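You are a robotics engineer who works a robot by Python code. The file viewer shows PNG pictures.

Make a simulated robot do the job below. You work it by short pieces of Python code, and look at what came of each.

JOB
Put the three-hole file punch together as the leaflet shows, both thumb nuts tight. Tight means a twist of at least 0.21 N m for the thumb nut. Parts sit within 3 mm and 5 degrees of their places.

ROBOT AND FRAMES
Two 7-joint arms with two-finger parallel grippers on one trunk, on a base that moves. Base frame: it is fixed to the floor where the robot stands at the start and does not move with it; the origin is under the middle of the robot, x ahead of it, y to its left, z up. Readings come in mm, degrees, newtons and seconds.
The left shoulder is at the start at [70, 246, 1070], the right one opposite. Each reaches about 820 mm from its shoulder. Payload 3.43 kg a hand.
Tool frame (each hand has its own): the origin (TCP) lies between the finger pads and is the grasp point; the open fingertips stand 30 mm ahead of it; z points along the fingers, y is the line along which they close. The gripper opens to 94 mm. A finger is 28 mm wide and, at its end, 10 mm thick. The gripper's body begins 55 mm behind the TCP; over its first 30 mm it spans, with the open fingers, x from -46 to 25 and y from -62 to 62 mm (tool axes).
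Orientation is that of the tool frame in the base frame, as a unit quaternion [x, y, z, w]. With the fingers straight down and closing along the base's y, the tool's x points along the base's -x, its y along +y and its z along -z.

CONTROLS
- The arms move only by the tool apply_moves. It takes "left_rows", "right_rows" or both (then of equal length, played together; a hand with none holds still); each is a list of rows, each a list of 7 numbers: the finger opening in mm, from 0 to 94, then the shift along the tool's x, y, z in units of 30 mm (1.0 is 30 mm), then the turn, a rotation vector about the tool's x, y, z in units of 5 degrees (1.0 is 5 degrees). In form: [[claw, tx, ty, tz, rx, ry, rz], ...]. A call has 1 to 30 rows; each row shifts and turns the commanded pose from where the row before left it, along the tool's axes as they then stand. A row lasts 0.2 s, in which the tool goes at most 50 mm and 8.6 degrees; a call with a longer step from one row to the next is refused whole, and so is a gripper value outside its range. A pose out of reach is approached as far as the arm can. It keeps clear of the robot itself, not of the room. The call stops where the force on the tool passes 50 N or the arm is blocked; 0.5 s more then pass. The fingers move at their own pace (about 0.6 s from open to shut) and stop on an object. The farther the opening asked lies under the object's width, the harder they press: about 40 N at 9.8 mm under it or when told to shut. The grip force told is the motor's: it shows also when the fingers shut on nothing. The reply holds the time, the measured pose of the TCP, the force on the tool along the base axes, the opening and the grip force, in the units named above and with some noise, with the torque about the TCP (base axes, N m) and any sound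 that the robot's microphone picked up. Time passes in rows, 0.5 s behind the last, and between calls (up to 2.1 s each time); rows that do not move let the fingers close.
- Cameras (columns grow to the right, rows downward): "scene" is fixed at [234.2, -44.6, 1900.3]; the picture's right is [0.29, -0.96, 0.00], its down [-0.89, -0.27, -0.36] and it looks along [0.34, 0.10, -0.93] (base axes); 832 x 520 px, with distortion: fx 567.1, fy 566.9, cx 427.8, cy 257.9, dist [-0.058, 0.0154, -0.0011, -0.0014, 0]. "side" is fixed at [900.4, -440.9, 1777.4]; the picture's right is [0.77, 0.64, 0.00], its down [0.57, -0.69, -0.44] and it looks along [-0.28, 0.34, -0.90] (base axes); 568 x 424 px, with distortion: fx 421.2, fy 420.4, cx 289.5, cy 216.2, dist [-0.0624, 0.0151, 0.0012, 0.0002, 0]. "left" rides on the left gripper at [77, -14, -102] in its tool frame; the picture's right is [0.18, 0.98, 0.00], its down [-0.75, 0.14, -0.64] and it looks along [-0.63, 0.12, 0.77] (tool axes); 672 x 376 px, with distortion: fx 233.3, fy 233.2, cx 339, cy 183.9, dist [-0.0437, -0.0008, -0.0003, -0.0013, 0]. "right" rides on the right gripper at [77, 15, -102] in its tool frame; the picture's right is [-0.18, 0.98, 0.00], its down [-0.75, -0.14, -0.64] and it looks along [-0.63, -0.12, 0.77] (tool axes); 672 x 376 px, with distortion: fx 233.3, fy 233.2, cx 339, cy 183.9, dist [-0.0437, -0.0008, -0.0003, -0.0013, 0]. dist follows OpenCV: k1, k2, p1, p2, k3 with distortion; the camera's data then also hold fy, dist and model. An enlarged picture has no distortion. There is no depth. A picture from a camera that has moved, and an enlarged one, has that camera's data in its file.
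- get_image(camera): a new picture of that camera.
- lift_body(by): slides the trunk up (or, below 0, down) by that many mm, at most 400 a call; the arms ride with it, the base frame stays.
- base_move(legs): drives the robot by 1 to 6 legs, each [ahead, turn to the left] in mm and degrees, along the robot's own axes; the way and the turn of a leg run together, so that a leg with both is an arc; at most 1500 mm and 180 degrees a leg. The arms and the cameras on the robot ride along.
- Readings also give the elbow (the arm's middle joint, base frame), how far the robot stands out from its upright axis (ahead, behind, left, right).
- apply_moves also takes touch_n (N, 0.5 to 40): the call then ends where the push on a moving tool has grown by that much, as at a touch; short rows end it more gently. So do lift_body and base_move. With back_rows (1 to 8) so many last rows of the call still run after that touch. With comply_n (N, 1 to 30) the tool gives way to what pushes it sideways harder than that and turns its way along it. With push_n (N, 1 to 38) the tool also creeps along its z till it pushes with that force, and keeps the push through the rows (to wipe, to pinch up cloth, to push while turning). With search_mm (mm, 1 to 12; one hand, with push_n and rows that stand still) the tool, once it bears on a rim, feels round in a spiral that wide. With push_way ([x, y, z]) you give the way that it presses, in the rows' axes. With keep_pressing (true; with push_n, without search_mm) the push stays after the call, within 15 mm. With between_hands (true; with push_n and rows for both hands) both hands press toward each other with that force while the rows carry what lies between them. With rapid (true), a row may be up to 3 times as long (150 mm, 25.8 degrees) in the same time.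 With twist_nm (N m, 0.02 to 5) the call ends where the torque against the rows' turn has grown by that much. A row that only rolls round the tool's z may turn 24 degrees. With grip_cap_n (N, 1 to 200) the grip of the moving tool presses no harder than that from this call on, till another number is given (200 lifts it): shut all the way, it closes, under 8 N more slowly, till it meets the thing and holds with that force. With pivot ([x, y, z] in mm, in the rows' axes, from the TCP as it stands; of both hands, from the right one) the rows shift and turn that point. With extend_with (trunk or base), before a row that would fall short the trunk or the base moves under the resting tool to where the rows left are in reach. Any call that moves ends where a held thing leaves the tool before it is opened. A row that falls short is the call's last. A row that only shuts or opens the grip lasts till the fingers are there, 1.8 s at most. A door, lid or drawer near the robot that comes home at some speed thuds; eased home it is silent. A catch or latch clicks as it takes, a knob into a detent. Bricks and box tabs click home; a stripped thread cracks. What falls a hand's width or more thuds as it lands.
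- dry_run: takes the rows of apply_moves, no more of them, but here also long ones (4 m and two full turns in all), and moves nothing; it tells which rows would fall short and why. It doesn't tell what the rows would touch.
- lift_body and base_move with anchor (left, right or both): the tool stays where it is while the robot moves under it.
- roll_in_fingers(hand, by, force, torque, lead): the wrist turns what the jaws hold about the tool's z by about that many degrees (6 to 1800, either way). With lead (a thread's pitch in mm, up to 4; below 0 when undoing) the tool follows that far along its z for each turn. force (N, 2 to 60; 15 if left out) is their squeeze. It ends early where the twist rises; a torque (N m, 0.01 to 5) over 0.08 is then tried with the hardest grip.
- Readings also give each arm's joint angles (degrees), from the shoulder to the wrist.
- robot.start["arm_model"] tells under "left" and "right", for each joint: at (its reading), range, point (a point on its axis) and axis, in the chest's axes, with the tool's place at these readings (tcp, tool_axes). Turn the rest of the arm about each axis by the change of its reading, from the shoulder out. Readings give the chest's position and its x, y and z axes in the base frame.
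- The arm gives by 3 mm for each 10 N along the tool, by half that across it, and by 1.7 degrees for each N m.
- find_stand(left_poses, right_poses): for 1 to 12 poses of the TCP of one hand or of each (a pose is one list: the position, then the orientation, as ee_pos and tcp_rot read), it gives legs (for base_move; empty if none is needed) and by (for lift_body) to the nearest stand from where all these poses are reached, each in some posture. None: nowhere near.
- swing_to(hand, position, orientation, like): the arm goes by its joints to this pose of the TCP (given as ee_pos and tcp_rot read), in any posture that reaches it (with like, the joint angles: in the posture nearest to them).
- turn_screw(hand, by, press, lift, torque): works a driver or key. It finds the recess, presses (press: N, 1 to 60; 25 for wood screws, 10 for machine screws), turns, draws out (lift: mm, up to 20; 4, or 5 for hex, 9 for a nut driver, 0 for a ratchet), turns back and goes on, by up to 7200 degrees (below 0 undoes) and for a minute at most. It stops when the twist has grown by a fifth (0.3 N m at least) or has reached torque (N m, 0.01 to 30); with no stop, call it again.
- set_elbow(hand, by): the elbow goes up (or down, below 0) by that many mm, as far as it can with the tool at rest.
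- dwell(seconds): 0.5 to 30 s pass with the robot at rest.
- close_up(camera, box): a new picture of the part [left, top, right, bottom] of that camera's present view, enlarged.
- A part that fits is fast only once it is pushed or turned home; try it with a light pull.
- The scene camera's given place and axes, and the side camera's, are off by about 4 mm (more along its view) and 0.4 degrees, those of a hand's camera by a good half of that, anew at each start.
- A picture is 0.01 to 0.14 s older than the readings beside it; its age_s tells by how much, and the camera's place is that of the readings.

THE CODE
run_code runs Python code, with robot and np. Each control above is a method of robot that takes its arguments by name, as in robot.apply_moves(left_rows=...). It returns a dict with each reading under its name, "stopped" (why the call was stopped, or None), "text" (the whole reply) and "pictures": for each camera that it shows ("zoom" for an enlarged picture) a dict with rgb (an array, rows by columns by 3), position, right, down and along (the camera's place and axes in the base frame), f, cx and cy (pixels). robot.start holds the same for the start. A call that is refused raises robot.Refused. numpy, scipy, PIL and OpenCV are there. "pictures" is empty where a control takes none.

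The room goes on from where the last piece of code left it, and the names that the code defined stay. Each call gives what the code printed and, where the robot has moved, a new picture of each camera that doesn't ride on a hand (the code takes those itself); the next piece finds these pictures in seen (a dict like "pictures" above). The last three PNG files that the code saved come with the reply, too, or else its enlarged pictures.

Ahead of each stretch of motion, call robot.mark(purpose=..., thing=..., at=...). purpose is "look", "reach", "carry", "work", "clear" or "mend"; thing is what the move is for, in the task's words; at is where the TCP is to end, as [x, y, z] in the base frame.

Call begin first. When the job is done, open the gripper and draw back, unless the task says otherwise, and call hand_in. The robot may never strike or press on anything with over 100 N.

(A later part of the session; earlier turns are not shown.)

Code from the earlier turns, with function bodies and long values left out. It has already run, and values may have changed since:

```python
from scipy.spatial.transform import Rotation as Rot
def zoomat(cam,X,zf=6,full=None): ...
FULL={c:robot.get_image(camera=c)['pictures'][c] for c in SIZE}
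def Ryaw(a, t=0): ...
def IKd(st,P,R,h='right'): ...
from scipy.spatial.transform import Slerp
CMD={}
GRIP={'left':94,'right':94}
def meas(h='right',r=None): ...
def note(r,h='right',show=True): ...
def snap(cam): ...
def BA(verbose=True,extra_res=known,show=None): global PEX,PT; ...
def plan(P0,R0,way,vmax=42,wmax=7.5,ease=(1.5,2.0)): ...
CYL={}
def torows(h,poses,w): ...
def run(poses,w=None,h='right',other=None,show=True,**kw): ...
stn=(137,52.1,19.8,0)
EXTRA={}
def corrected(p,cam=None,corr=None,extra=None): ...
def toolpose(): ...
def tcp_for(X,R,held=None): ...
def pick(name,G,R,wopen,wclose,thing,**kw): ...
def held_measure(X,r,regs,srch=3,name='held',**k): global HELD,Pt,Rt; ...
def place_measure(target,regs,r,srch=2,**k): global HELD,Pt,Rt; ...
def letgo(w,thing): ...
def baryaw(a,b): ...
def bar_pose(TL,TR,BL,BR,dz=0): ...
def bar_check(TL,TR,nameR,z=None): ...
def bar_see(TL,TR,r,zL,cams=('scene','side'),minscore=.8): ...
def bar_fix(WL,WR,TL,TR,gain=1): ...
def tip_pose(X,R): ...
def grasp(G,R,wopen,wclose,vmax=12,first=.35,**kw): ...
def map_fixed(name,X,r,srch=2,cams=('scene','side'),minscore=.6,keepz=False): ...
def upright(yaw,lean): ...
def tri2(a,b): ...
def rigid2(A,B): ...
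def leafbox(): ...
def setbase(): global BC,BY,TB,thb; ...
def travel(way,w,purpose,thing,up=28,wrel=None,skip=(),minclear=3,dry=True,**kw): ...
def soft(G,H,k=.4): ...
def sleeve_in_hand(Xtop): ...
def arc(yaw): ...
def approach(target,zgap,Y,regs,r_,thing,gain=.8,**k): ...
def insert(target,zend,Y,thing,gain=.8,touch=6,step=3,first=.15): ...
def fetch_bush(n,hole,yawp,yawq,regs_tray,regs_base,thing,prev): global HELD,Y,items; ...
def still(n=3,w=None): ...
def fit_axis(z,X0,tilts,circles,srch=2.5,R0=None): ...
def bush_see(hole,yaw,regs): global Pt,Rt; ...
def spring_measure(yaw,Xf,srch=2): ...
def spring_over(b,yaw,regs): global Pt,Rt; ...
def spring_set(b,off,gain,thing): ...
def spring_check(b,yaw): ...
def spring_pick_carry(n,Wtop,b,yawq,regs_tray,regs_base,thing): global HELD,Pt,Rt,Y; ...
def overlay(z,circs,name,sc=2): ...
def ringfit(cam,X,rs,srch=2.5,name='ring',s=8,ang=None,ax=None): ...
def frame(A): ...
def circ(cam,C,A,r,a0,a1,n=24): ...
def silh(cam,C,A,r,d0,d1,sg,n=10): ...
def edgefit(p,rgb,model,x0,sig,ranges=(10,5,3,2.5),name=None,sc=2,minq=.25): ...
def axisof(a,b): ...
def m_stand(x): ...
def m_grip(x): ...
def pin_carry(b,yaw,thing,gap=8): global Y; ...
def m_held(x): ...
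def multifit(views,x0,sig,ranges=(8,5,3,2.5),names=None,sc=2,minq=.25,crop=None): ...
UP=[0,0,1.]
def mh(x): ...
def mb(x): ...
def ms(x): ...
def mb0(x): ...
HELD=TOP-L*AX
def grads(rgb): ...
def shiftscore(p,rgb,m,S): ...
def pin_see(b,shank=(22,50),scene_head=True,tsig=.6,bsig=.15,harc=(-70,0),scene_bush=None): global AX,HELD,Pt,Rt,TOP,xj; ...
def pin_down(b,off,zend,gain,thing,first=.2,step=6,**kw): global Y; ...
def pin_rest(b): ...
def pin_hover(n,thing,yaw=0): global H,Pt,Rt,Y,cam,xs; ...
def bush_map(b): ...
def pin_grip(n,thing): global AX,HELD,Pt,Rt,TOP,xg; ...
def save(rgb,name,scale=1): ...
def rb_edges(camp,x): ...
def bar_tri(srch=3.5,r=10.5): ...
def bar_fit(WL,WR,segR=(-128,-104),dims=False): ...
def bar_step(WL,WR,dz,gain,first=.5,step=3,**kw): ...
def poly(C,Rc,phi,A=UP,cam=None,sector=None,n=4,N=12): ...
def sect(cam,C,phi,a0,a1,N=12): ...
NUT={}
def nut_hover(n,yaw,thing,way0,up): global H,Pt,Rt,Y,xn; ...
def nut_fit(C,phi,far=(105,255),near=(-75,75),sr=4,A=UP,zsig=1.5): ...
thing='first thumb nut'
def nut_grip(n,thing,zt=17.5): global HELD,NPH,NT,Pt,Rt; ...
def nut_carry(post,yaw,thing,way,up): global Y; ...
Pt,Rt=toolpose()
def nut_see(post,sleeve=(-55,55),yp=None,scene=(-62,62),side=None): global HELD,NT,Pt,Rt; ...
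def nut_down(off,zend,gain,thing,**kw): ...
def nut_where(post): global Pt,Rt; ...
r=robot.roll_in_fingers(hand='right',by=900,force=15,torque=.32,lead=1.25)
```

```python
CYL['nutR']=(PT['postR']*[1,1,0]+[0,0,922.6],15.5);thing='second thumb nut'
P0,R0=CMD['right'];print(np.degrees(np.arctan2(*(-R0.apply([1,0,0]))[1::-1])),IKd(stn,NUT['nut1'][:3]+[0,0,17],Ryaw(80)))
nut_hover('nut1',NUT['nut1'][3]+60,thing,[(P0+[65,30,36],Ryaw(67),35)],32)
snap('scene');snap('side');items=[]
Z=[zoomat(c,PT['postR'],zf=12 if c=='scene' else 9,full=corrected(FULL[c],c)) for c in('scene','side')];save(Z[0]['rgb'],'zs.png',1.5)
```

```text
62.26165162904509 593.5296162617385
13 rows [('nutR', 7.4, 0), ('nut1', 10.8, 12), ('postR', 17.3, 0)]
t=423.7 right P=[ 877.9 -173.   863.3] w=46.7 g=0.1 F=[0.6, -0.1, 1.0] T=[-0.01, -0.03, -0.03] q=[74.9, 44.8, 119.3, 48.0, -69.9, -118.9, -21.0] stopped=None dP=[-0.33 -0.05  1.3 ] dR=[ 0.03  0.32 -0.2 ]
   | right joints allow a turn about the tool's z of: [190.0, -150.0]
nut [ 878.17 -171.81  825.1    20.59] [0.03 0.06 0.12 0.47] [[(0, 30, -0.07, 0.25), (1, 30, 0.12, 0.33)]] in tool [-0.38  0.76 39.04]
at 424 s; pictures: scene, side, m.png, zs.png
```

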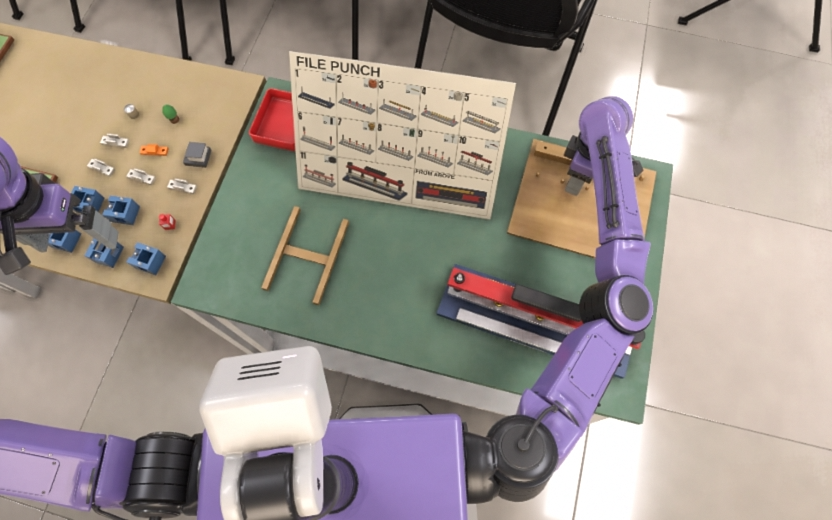

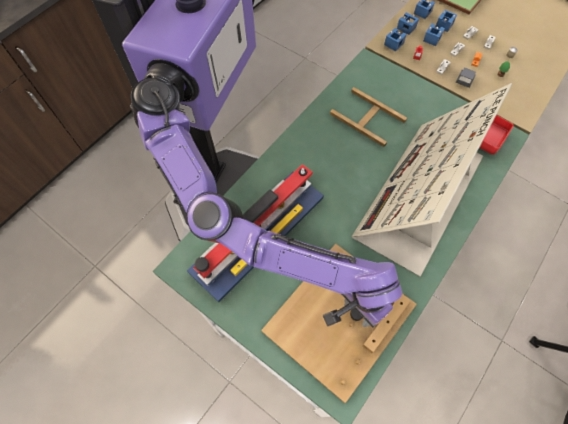

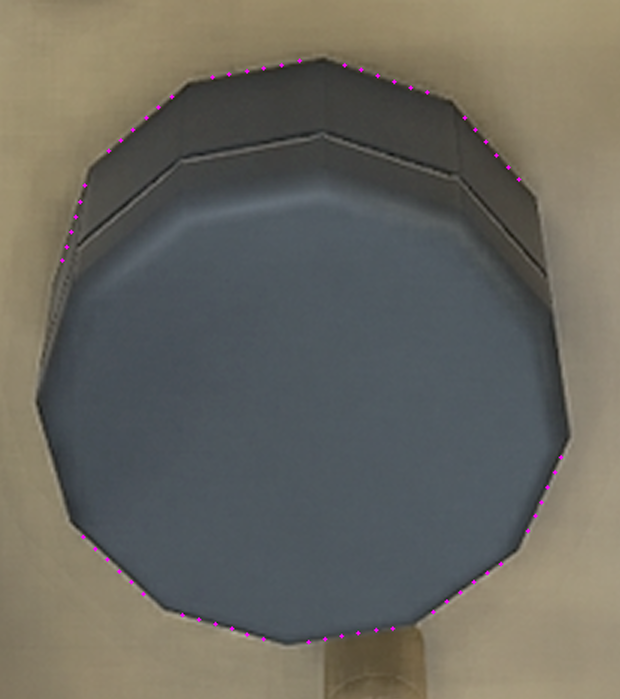

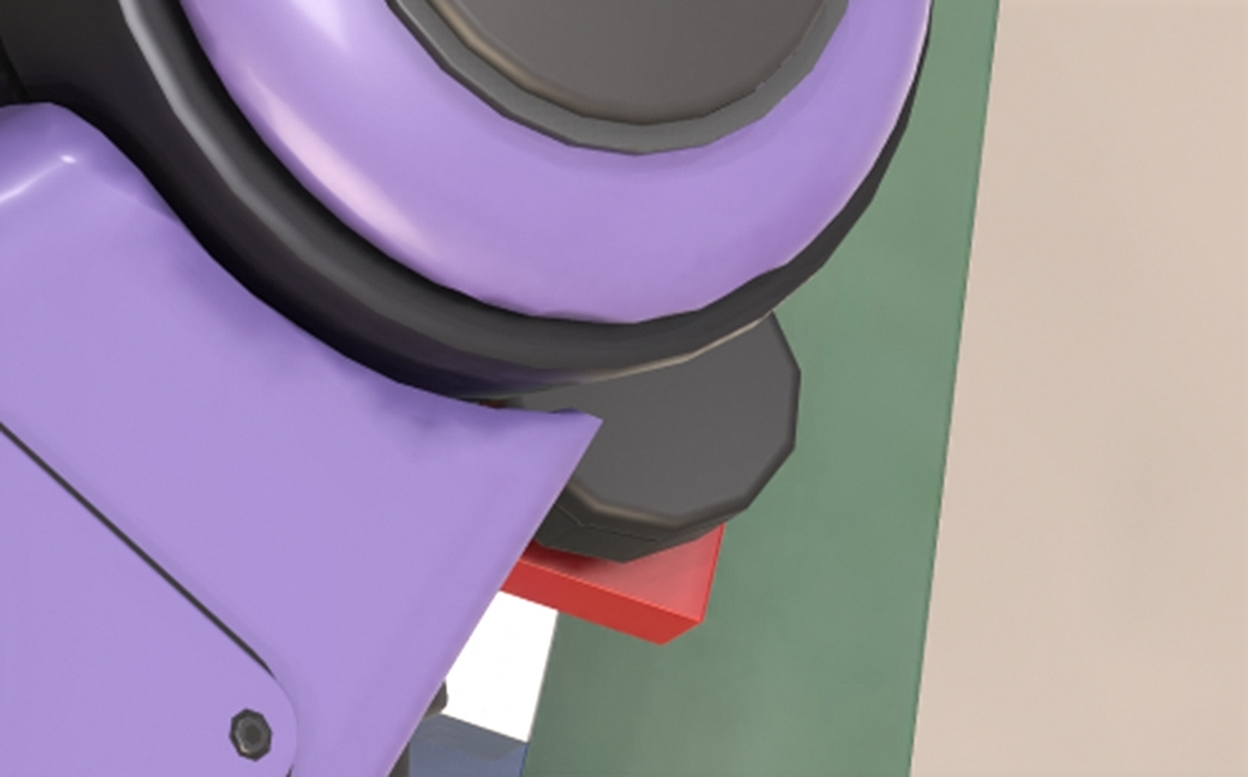

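```python
nut_grip('nut1',thing)
snap('scene');snap('side');items=[]
map_fixed('postL',PT['postL'],3,keepz=True);map_fixed('slL',PT['slL'],7.35,keepz=True);map_fixed('ypL',PT['ypL'],3.3,keepz=True)
assert np.abs(NT[:2]).max()<1.6
nut_carry('postL',165,thing,lambda Hh:[(np.array([Hh[0]+150,Hh[1]-95,Hh[2]+18]),Ryaw(122),90)],45)
snap('right');snap('scene');snap('side');Pt,Rt=toolpose();print(Pt+Rt.apply(HELD)-PT['postL'])
save(FULL['right']['rgb'],'r.png',2)
zs=zoomat('scene',PT['postL']+[0,0,10],zf=10,full=corrected(FULL['scene'],'scene'));save(zs['rgb'],'zs.png',1.2)
zs=zoomat('side',PT['postL']+[0,0,10],zf=9,full=corrected(FULL['side'],'side'));save(zs['rgb'],'zd.png',1.6)
```

```text
t=425.6 right P=[ 876.3 -172.5  841.2] w=29.2 g=40.0 F=[0.6, -0.1, -0.7] T=[0.01, -0.01, 0.0] q=[72.7, 45.8, 118.3, 49.5, -71.4, -114.3, -23.2] stopped=None dP=[-2.29  0.65  0.06] dR=[ 0.3  -0.35  0.21]
   | left_mean force: [0.02, 0.02, -0.02] | right_mean force: [-0.09, -0.08, -0.06] | right joints allow a turn about the tool's z of: [200.0, -150.0]
nut [ 876.55 -172.24  825.44   20.17] [0.03 0.06 0.11 0.49] [[(0, 18, 0.01, 0.33), (1, 24, 0.03, 0.24)]] in tool [-0.95 -0.   16.63]
NT [-0.95 -0.   16.63] NPH -60.71894579042974 underside [-0.89  0.06 31.83] tilt of tool [0.27 0.19]
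postL [574.29   2.06 916.  ] d [ 0.   -0.05  0.  ] None [('scene', np.float64(1.2)), ('side', np.float64(1.14))]
slL [574.39   2.2  906.4 ] d [ 0.11 -0.12  0.  ] None [('scene', np.float64(0.86)), ('side', np.float64(0.71))]
ypL [605.29 -64.07 831.22] d [-0.06 -0.03  0.  ] None [('side', np.float64(1.15))]
16 rows [('peg3', 13.1, 0), ('postL', 14.7, 15), ('board', 16.2, 0), ('peg2', 16.9, 0)]
t=429.4 right P=[574.2   4.  957.9] w=29.2 g=39.4 F=[0.0, -1.0, -0.2] T=[0.0, -0.04, 0.0] q=[76.9, 57.7, 117.3, 126.2, -34.6, -136.8, -26.3] stopped=None dP=[-0.96  2.11  0.07] dR=[-0.14 -0.21  0.07]
   | right joints allow a turn about the tool's z of: [270.0, -160.0]
[-1.05  2.2   8.66]
at 429 s; pictures: scene, side, r.png, zs.png, zd.png
```

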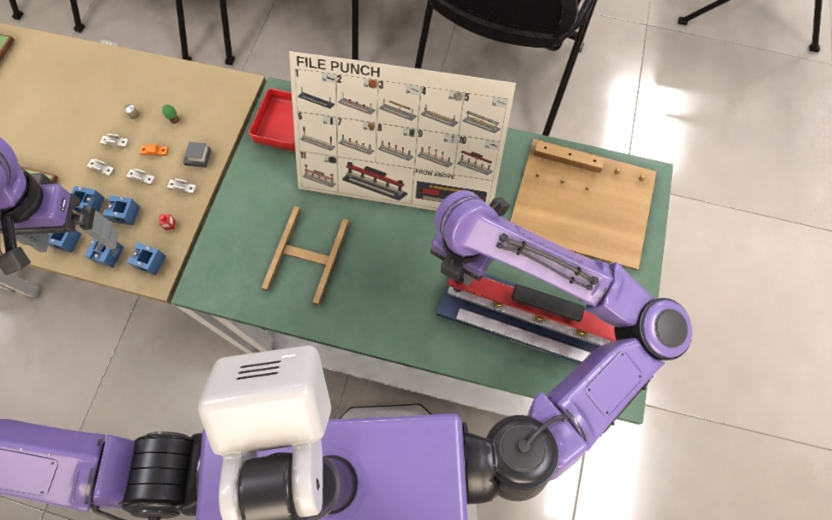

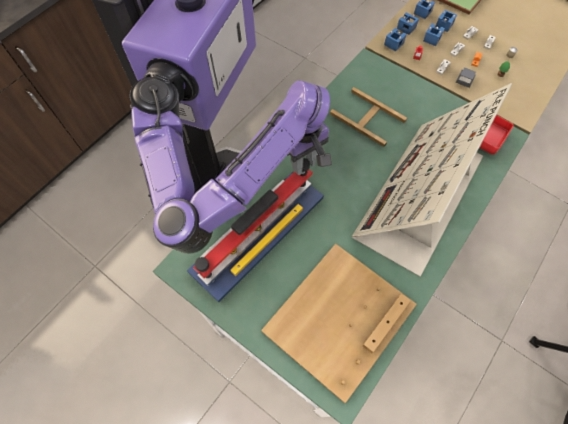

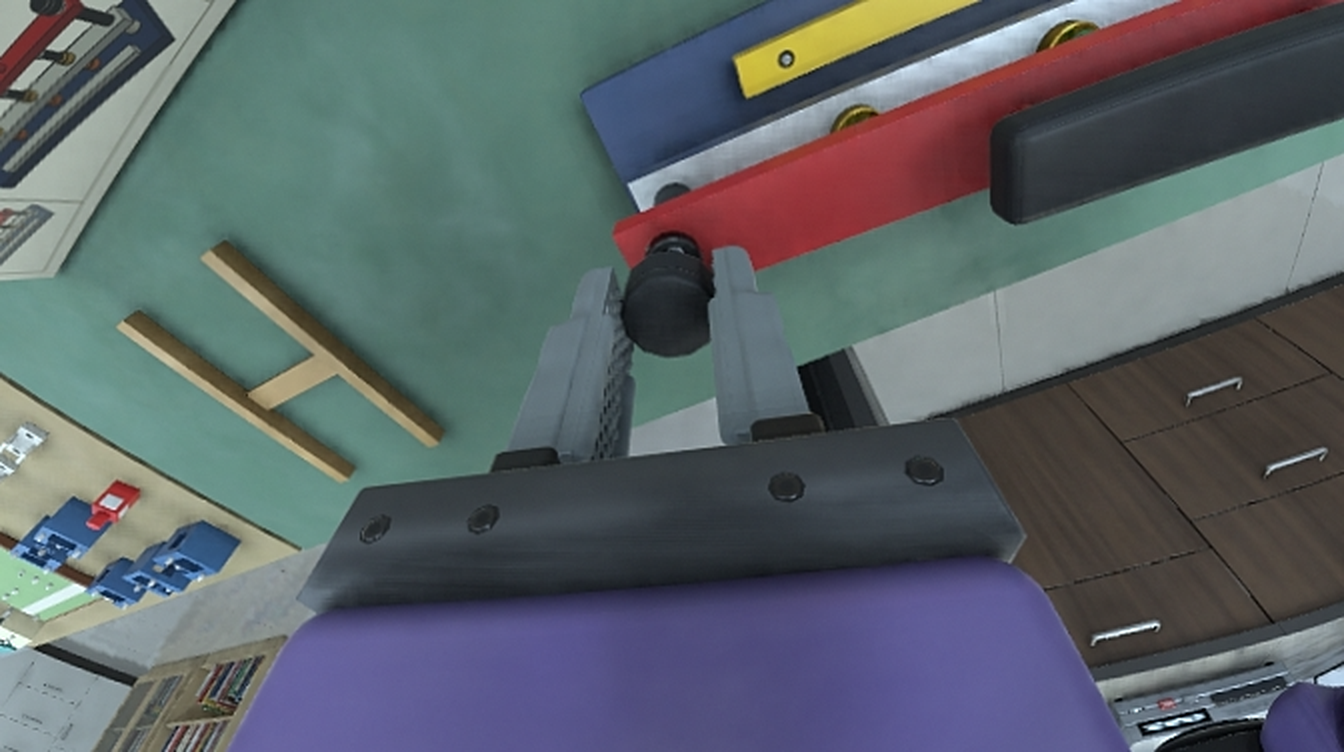

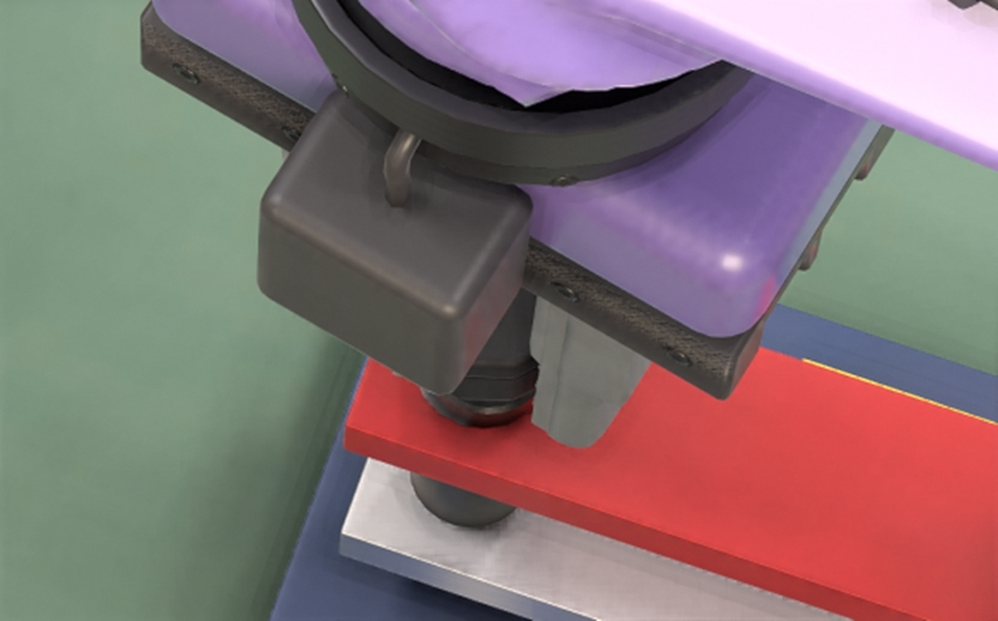

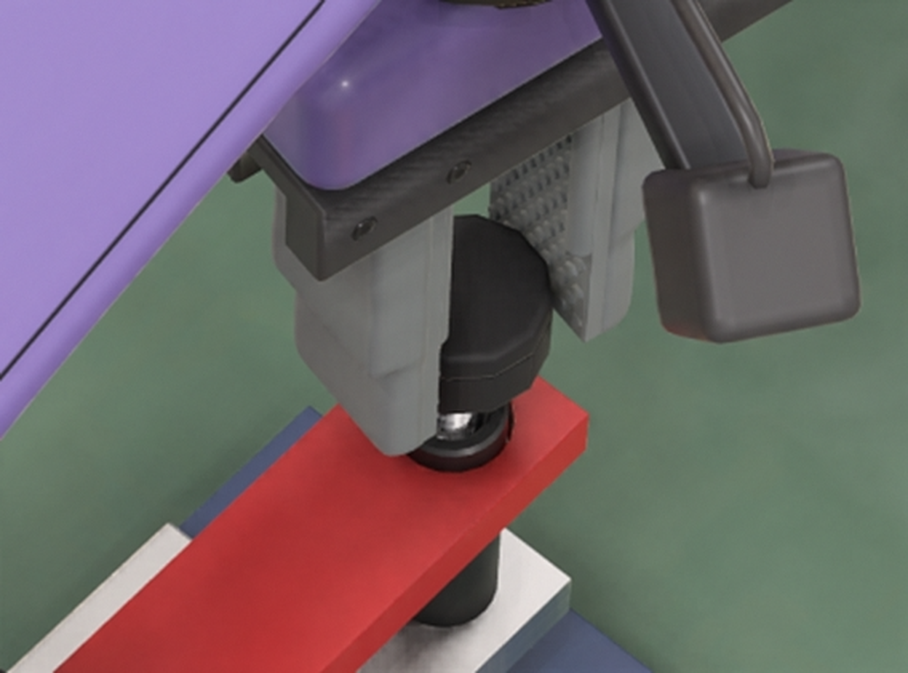

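```python
off=nut_see('postL',yp='ypL',scene=None,side=(-8,78))
```

```text
[(0, 18, -0.05, 0.17), (1, 17, 0.12, 0.69), (2, 20, -0.03, 0.15), (3, 20, -0.17, 0.15)]
   [(0, 24, 0.78, 0.49)]
   [(0, 21, -0.36, 0.53)]
shift [ 1.25 -1.    1.  ] [ 1.34 -0.88  0.95] [0.04 0.03 0.11] in-hand moved [ 0.01  0.08 -0.01] phi 0.1996770623881048 tool tilt [-0.15  0.22]
tool-cmd [ 0.21  1.44 -0.39]
underside - post top [0.24 1.31 9.62]
at 429 s; pictures: m.png
```

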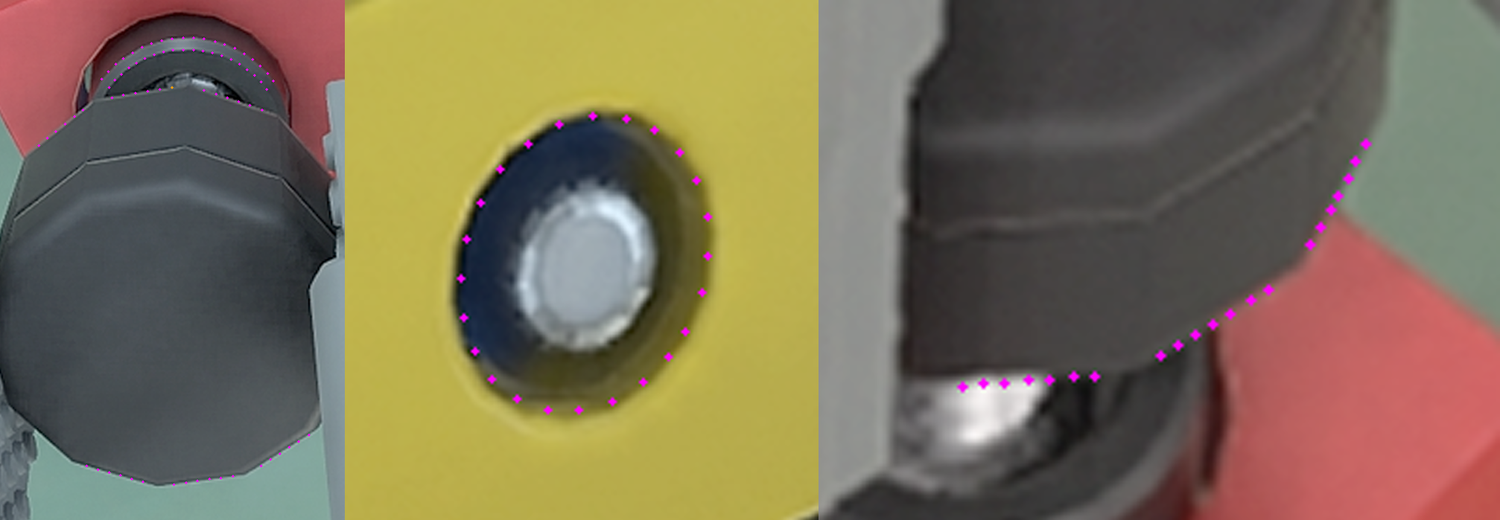

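```python
r=nut_down(off,-5.3,.8,thing,first=.35,step=2,touch_n=3)
off=nut_see('postL',sleeve=None,yp='ypL',scene=(0,45),side=(-8,78))
```

```text
t=431.9 right P=[573.7   2.9 944.6] w=29.2 g=39.6 F=[-1.9, -1.5, 0.1] T=[0.0, 0.01, -0.02] q=[74.3, 58.2, 117.5, 126.8, -37.9, -135.0, -28.0] stopped=stopped in row 9 (right hand): the force on the tool changed by as much as was asked; the commanded pose now lies on the row's line, as far along as the tool got dP=[-1.48  0.62  2.08] dR=[-0.13 -0.1  -0.06]
   | right joints allow a turn about the tool's z of: [220.0, -160.0] | stopped in row 9 (right hand): the force on the tool changed by as much as was asked; the commanded pose now lies on the row's line, as far along as the tool got
   [(0, 18, 0.15, 0.12), (1, 18, 0.25, 0.2)]
   [(0, 24, 0.81, 0.48)]
   [(0, 12, 0.1, 0.7)]
   [(0, 21, 0.01, 0.51)]
shift [ 1.25 -1.   -0.5 ] [ 1.13 -0.94 -1.02] [0.04 0.03 0.1 ] in-hand moved [ 0.04 -0.18  0.01] phi 0.3046315449418415 tool tilt [-0.13  0.22]
tool-cmd [ 1.17 -0.95 -1.52]
underside - post top [-0.18  0.09 -4.74]
at 432 s; pictures: scene, side, m.png
```

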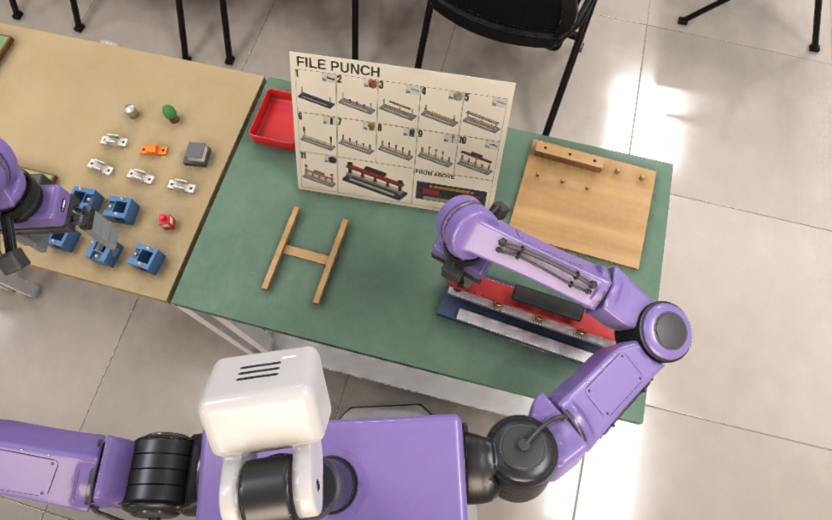

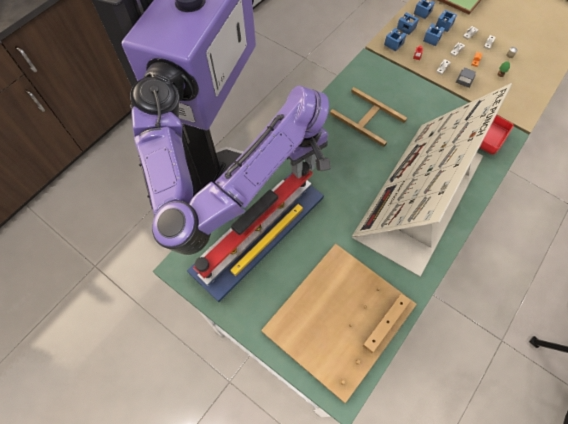

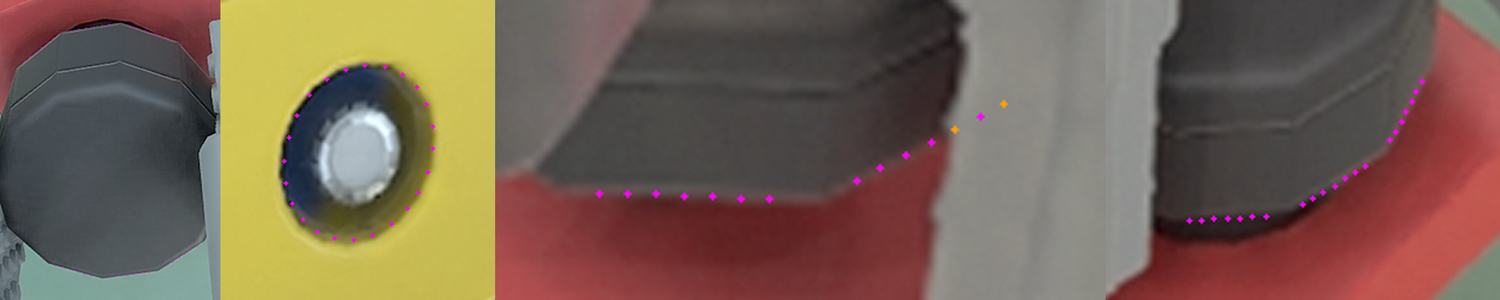

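```python
robot.mark(purpose='work',thing=thing,at=list(map(float,CMD['right'][0])))
z0=meas()[0][2];pv=[float(NT[0]),float(NT[1]),0.]
try: r=robot.apply_moves(right_rows=[[15,0,0,0,0,0,a/5] for a in(10,20,22,22,22,22,22,22,18)],push_n=4,twist_nm=.15,pivot=pv)
except robot.Refused as e:
    print('refused',e);r=robot.apply_moves(right_rows=[[15,0,0,0,0,0,8.18/5]]*22,push_n=4,twist_nm=.15,pivot=pv)
note(r);CMD['right']=meas();print('dz',meas()[0][2]-z0,r['right_elbow'])
snap('right');Pt,Rt=toolpose();yaw=np.degrees(np.arctan2(*(-Rt.apply([1,0,0]))[1::-1]));x=nut_fit(Pt+Rt.apply(NT),yaw+NPH,far=(135,225),near=(-48,48),sr=1.5,zsig=.5)
```

```text
t=434.6 right P=[571.5   2.3 942.7] w=29.2 g=40.3 F=[-1.6, -6.1, 4.4] T=[-0.03, 0.04, 0.03] q=[115.6, 60.2, 73.9, 126.9, -42.4, -106.5, 132.8] stopped=None dP=[-3.37  0.35 -0.38] dR=[   0.13   -0.38 -179.53]
   | right joints allow a turn about the tool's z of: [110.0, -340.0]
dz -1.8999999999999773 [512.3, -326.3, 1140.4]
nut [573.4    3.25 926.38 -74.65] [0.06 0.05 0.11 0.58] [[(0, 18, 0.01, 0.18), (1, 18, -0.13, 0.54)]] in tool [-0.78 -0.03 16.47]
at 435 s; pictures: scene, side, m.png
```

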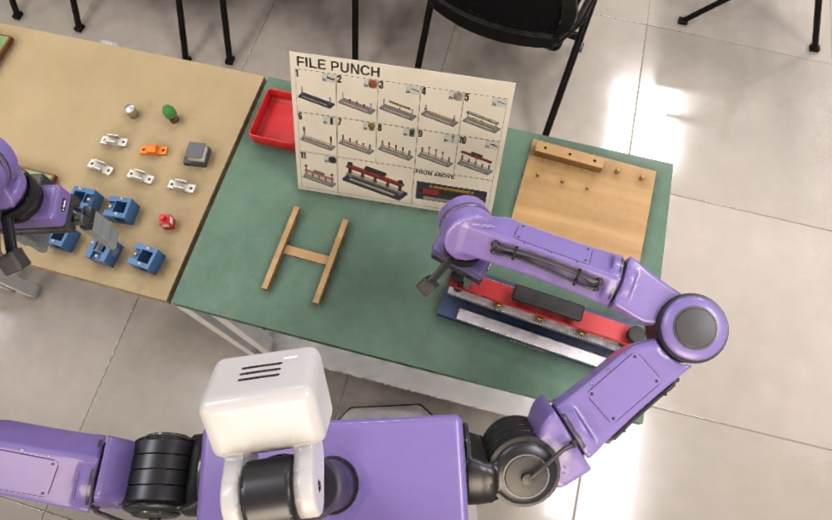

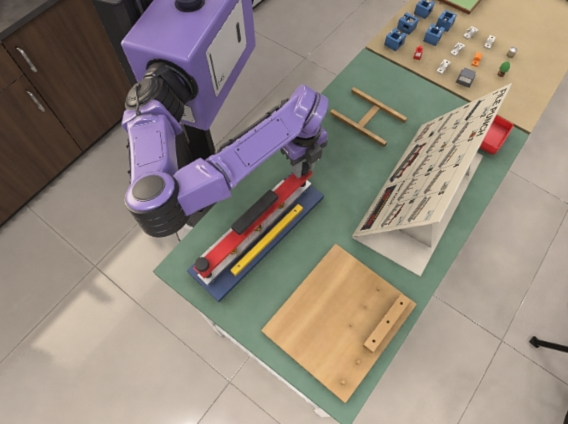

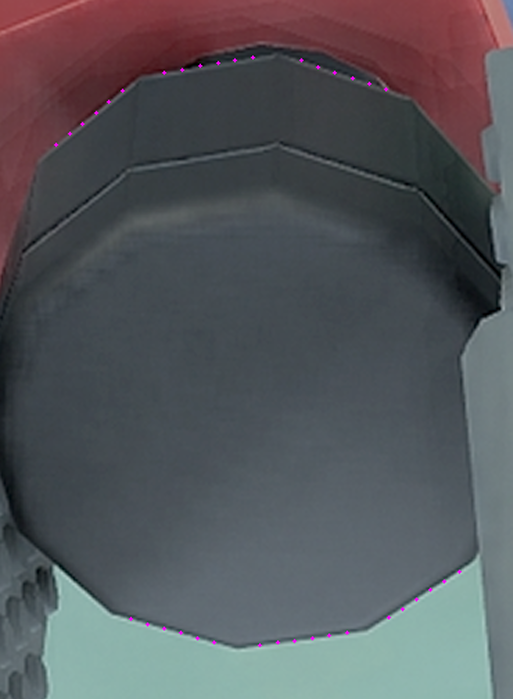

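```python
P0,R0=CMD['right'];T=P0+R0.apply([-.6,0,0])+[-.15,-.6,0]
robot.mark(purpose='work',thing=thing,at=list(map(float,T)));r=run([(T,R0)],38)
x,t=nut_where('postL')
if np.abs(t[:2]).max()<1.1:
    robot.mark(purpose='work',thing=thing,at=list(map(float,T-[0,0,4.3])))
    r=robot.roll_in_fingers(hand='right',by=1800,force=15,torque=.32,lead=1.25);note(r);CMD['right']=meas();GRIP['right']=r['right_width'];x,t=nut_where('postL')
```

```text
t=436.2 right P=[573.5   3.3 941.8] w=38.3 g=0.0 F=[-0.2, -0.7, 0.9] T=[0.03, 0.01, 0.01] q=[115.7, 60.3, 73.7, 126.9, -42.7, -106.2, 132.7] stopped=None dP=[ 1.57  1.75 -0.9 ] dR=[0. 0. 0.]
   | right joints allow a turn about the tool's z of: [110.0, -340.0]
nut [573.2    2.68 927.19  15.4 ] [0.06 0.04 0.11 0.52] [[(0, 30, -0.05, 0.38), (1, 24, -0.02, 0.63)]] in tool [-0.16 -0.99 15.66]
underside z (tool z from readings) 910.9352015376743 911.9883518677453 sleeve top 906.4
t=505.4 right P=[574.4   2.4 937.4] w=46.2 g=0.1 F=[0.7, -0.9, -0.4] T=[-0.02, -0.03, -0.01] q=[169.8, -5.4, 7.2, 126.5, 19.7, -50.7, 173.4] stopped=None dP=[ 2.47  0.85 -5.3 ] dR=[  -0.87    0.41 -122.34]
   | left_mean force: [0.0, -0.15, 0.04] | right_mean force: [-0.43, 0.63, -0.13] | fingers rolled: 502.0 | strokes: 10
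nut [572.56   3.74 926.04  24.28] [0.06 0.04 0.1  0.47] [[(0, 30, -0.09, 0.48), (1, 30, 0.01, 0.36)]] in tool [-1.46 -0.49 12.41]
underside z (tool z from readings) 909.7883362511433 910.8205637295378 sleeve top 906.4
at 505 s; pictures: scene, side, m.png
```

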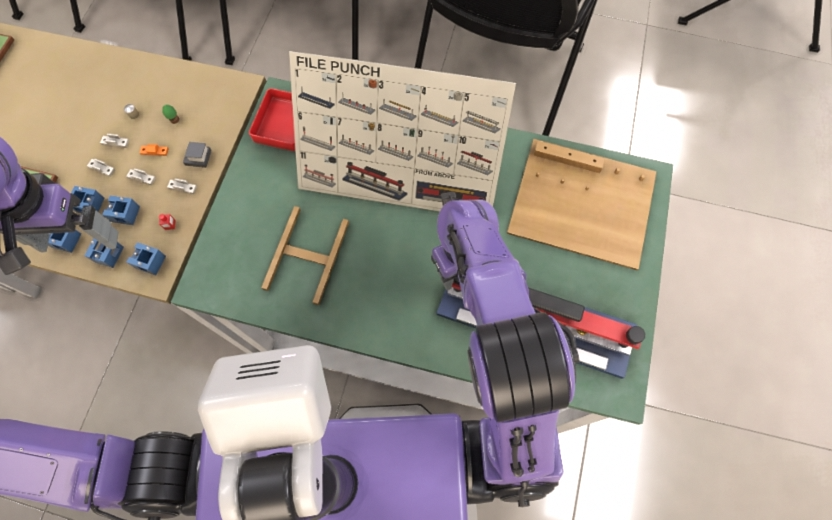

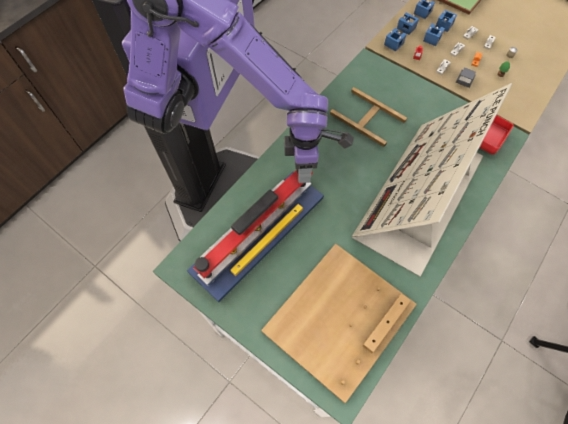

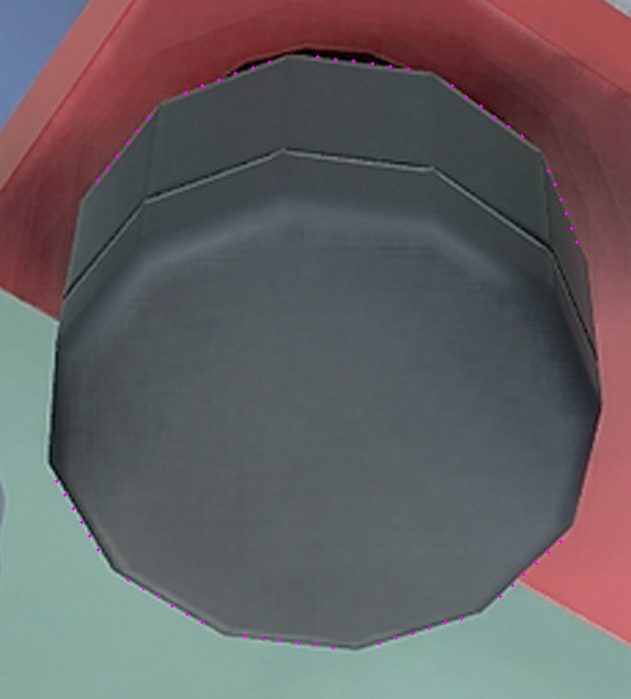

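```python
print(r['text'][-900:]);print(np.degrees(np.arctan2(*(-CMD['right'][1].apply([1,0,0]))[1::-1])),CMD['right'][1].apply([0,0,57.3]))
for back,fwd in((300,210),(270,210),(240,200)):
    nb=int(np.ceil(back/22));nf=int(np.ceil(fwd/22))
    print(back,fwd,robot.dry_run(right_rows=[[40,0,0,0,0,0,-back/nb/5]]*nb+[[40,0,0,0,0,0,fwd/nf/5]]*nf))
```

```text
left_tcp_rot: [-0.173, 0.985, 0.0, 0.0]
left_force: [-0.3, 1.1, -0.2]
left_mean force: [0.0, -0.15, 0.04]
left_ft_torque: [0.02, -0.02, -0.01]
left_width: 94.2
left_grip_force: 0.1
left_joint angles: [169.7, 63.4, 41.5, 98.5, 2.1, -146.9, 86.7]
left_elbow: [78.2, 561.8, 1220.5]
right_ee_pos: [574.4, 2.4, 937.4]
right_tcp_rot: [0.93, 0.367, -0.007, -0.003]
right_force: [0.7, -0.9, -0.4]
right_mean force: [-0.43, 0.63, -0.13]
right_ft_torque: [-0.02, -0.03, -0.01]
right_width: 46.2
right_grip_force: 0.1
right_joint angles: [169.8, -5.4, 7.2, 126.5, 19.7, -50.7, 173.4]
right_elbow: [348.9, -100.4, 1351.4]
trunk travel left (down, up): [-655.0, 185.0]
robot x, y, heading: [133.6, 53.9, 19.8]
stands out: [499.0, 272.0, 571.0, 309.0]
chest position: [136.3, 53.5, 1073.5]
chest axes: [[0.9408, 0.3389, -0.0001], [-0.3389, 0.9408, -0.0001], [0.0001, 0.0001, 1.0]]
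fingers rolled: 502.0
strokes: 10
-136.92594587213364 [ -0.87   0.03 -57.29]
300 210 {'stopped': None, 'text': 'every row is in reach', 'every row is in reach': '', 'pictures': {}}
270 210 {'stopped': None, 'text': 'every row is in reach', 'every row is in reach': '', 'pictures': {}}
240 200 {'stopped': None, 'text': 'every row is in reach', 'every row is in reach': '', 'pictures': {}}
at 505 s; pictures: scene, side
```

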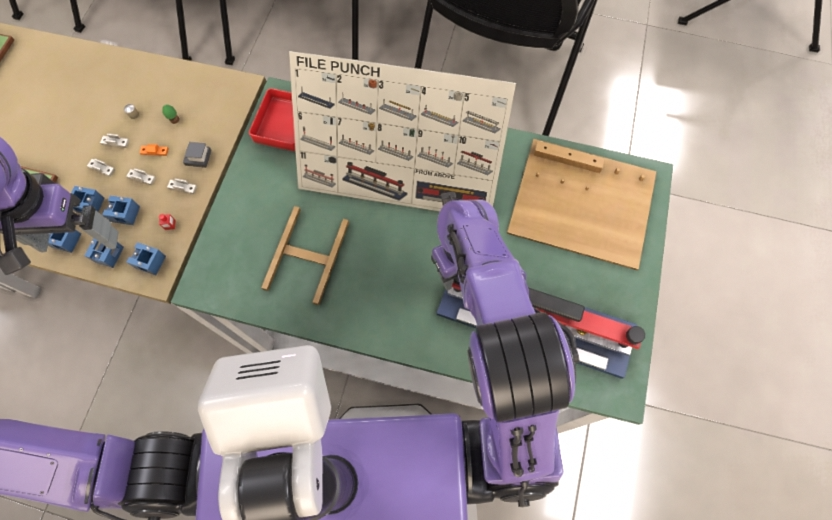

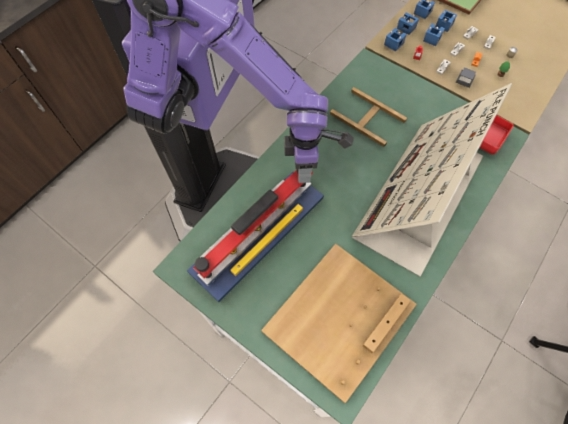

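```python
robot.mark(purpose='work',thing=thing,at=list(map(float,CMD['right'][0]+[0,0,3])))
rows=[[46,0,0,-.1,0,0,-8/5]]+[[46,0,0,0,0,0,-a/5] for a in[18]+[22]*11+[20,12]]
print(sum(x[6] for x in rows)*5);r=robot.apply_moves(right_rows=rows);GRIP['right']=46;note(r);CMD['right']=meas();print(CMD['right'][1].apply([0,0,57.3]),r['right_elbow'])
x,t=nut_where('postL');print(Rt.apply([0,0,57.3]),np.degrees(np.arctan2(*(-Rt.apply([1,0,0]))[1::-1])))
```

```text
-300.00000000000006
t=509.1 right P=[575.1   3.2 940. ] w=46.2 g=0.1 F=[0.7, 0.2, 0.5] T=[-0.03, 0.01, -0.01] q=[133.8, 55.3, 53.8, 126.2, -41.0, -93.5, -54.6] stopped=None dP=[0.7 0.8 2.6] dR=[ -0.9   -0.04 -59.86]
   | right joints allow a turn about the tool's z of: [290.0, -130.0]
[ -0.81   0.   -57.29] [501.3, -321.2, 1188.7]
nut [571.79   2.55 925.14  24.31] [0.06 0.04 0.1  0.46] [[(0, 30, -0.08, 0.44), (1, 30, 0.04, 0.42)]] in tool [-1.46  1.38 15.05]
underside z (tool z from readings) 909.7471873782647 909.9103873130737 sleeve top 906.4
[ -0.88  -0.01 -57.29] 163.29137200969978
at 509 s; pictures: scene, side, m.png
```

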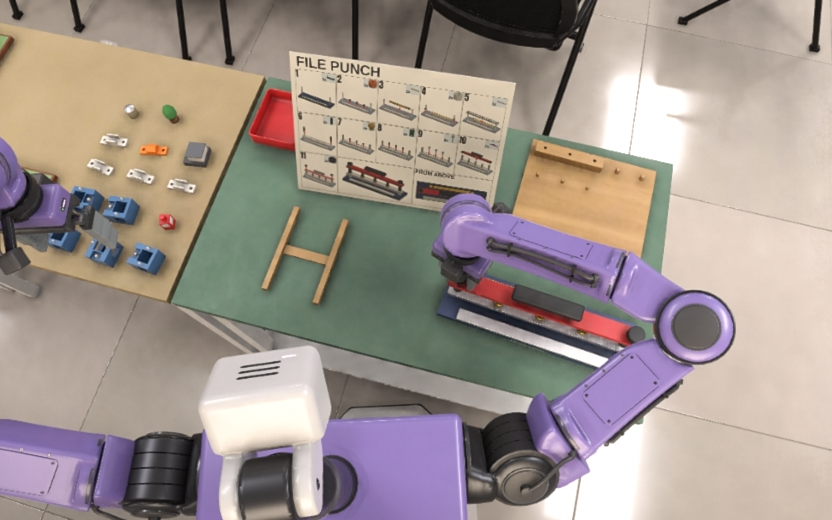

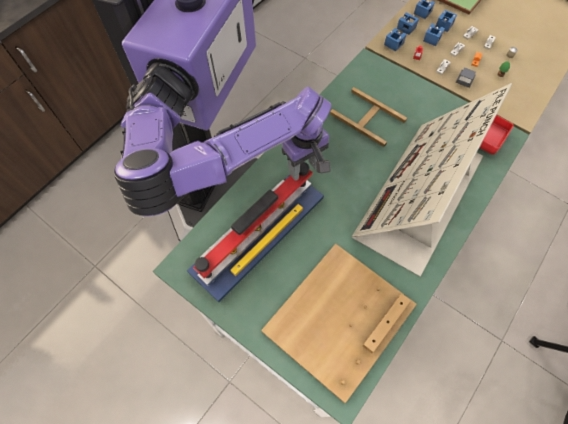

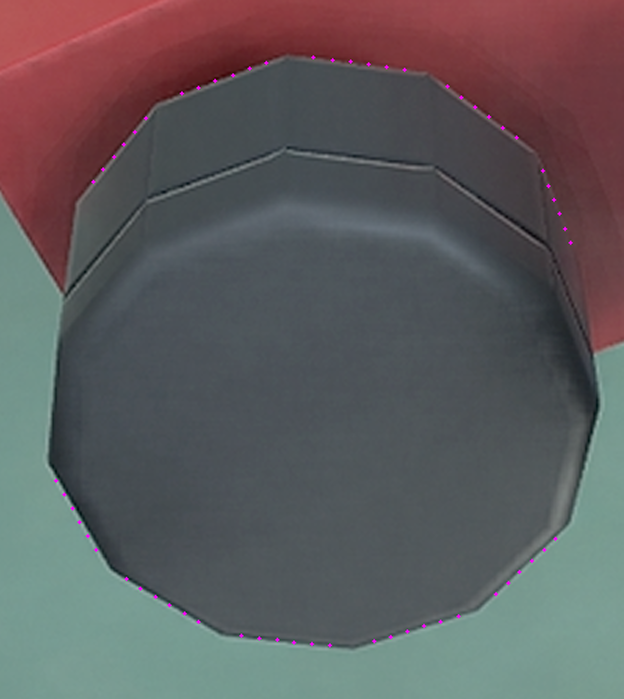

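```python
C=Pt+Rt.apply(t);Yq=Ryaw(x[3]+150);Pm,Rm=meas();CMD['right']=(Pt,Slerp([0,1],Rot.concatenate([Rt,Rm]))(.5));T=C+[0,0,16.8]
robot.mark(purpose='work',thing=thing,at=list(map(float,T)));r=run(plan(*CMD['right'],[(T,Yq)],wmax=8,ease=(.5,.8)),38)
x,t=nut_where('postL');print(Rt.apply([0,0,57.3]))
if np.abs(t[:2]).max()<1.1:
    robot.mark(purpose='work',thing=thing,at=list(map(float,T-[0,0,3])))
    r=robot.roll_in_fingers(hand='right',by=1080,force=15,torque=.32,lead=1.25);note(r);CMD['right']=meas();GRIP['right']=r['right_width'];x,t=nut_where('postL')
```

```text
t=510.1 right P=[572.6   0.8 942.2] w=38.2 g=0.0 F=[0.5, -0.3, -0.7] T=[-0.04, -0.02, -0.02] q=[133.1, 56.6, 55.3, 127.3, -41.9, -94.6, -64.1] stopped=None dP=[ 0.81 -1.75  0.26] dR=[ 0.11 -0.01 -0.27]
   | right joints allow a turn about the tool's z of: [290.0, -120.0]
nut [573.06   3.53 925.28  24.45] [0.06 0.03 0.1  0.47] [[(0, 30, -0.05, 0.34), (1, 24, -0.02, 0.51)]] in tool [-0.   -0.65 16.84]
underside z (tool z from readings) 910.1635027041699 910.0764018495641 sleeve top 906.4
[  0.04   0.18 -57.3 ]
t=569.4 right P=[572.6   2.1 936.6] w=46.0 g=0.1 F=[-0.3, -0.4, 1.0] T=[-0.04, 0.01, -0.04] q=[169.5, -0.8, 9.0, 127.1, 12.2, -49.7, 171.5] stopped=None dP=[ 0.81 -0.45 -5.34] dR=[ 0.38  0.34 56.77]
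   | left_mean force: [0.16, 0.0, -0.11] | right_mean force: [0.23, -0.77, 0.36] | fingers rolled: 495.0 | strokes: 9
nut [571.88   4.02 923.91   8.76] [0.05 0.04 0.1  0.47] [[(0, 30, -0.11, 0.49), (1, 30, 0.06, 0.34)]] in tool [-0.1   0.44 13.14]
underside z (tool z from readings) 908.2640955522733 908.7074920612982 sleeve top 906.4
at 569 s; pictures: scene, side, m.png
```

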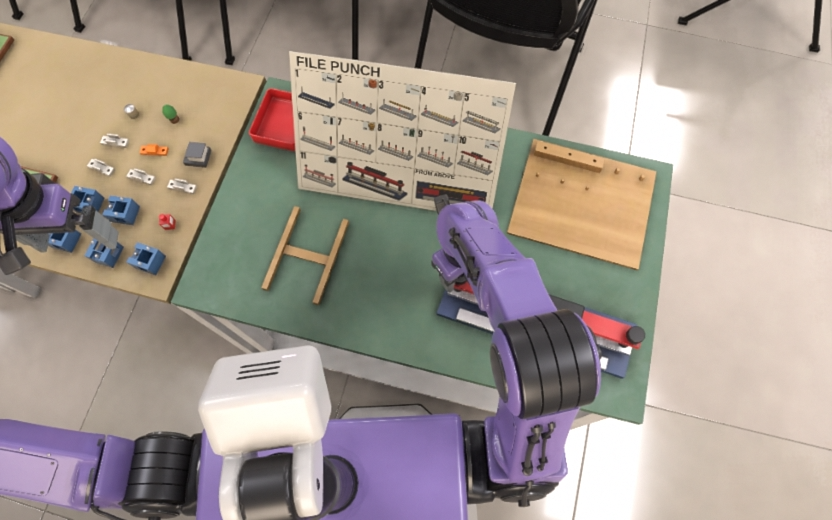

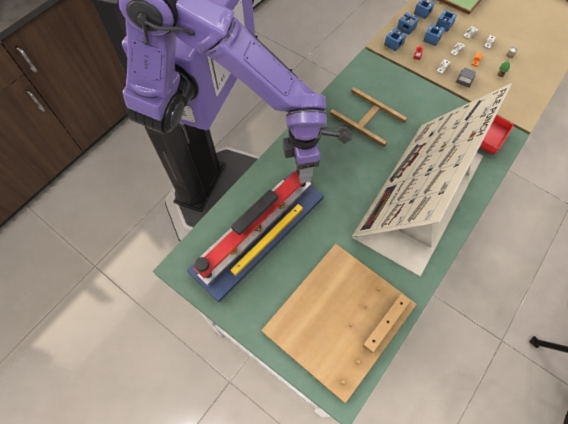

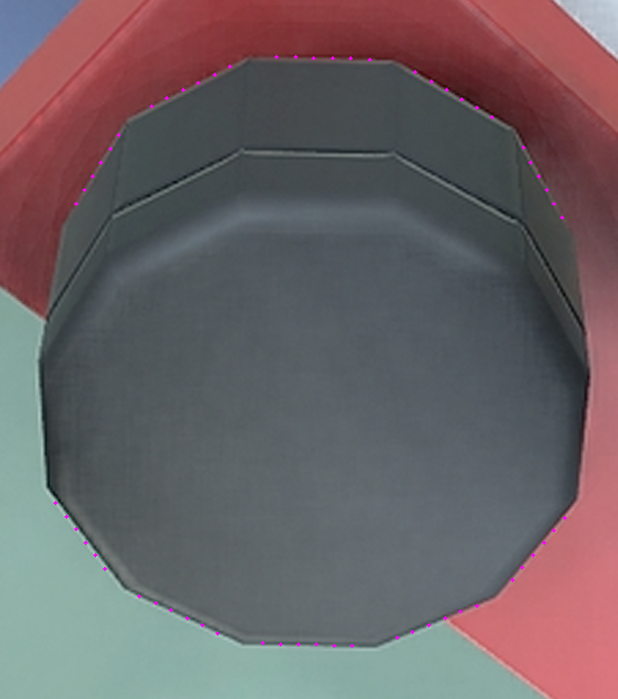

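```python
def yawof(R): return np.degrees(np.arctan2(*(-R.apply([1,0,0]))[1::-1]))
def rollrows(w,a):
    n=int(np.ceil(abs(a)/22+.9));k=np.ones(n);k[0]=k[-1]=.55;k*=a/k.sum();return [[w,0,0,0,0,0,float(v/5)] for v in k]
C=Pt+Rt.apply(t);Pm,Rm=meas();CMD['right']=(Pt,Slerp([0,1],Rot.concatenate([Rt,Rm]))(.5));y0=yawof(CMD['right'][1]);y1=x[3]+150;T=C+[0,0,16.6];print(y0,y1)
rows=torows('right',[(T,Ryaw(y0+7))],42)+rollrows(42,-(y1-y0-7))
robot.mark(purpose='work',thing=thing,at=list(map(float,T)));r=robot.apply_moves(right_rows=rows);GRIP['right']=42;CMD['right']=(T,Ryaw(y1));note(r)
x,t=nut_where('postL');print(Rt.apply([0,0,57.3]),yawof(Rt))
```

```text
-128.930569865488 158.75687698423366
t=573.0 right P=[571.4   2.2 939.6] w=42.5 g=0.1 F=[-0.2, 0.1, -0.2] T=[-0.06, -0.04, 0.0] q=[132.7, 56.3, 55.2, 127.3, -42.1, -94.6, -48.4] stopped=None dP=[-0.48 -1.82 -0.91] dR=[-0.2   0.15 -0.07]
   | right joints allow a turn about the tool's z of: [280.0, -170.0]
nut [572.79   2.44 923.62   9.13] [0.05 0.04 0.1  0.46] [[(0, 30, -0.05, 0.35), (1, 24, 0.06, 0.2)]] in tool [ 0.56 -0.9  16.7 ]
underside z (tool z from readings) 907.6969130170041 908.4277057032094 sleeve top 906.4
[ -0.17  -0.23 -57.3 ] 158.717767060017
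at 573 s; pictures: scene, side, m.png
```

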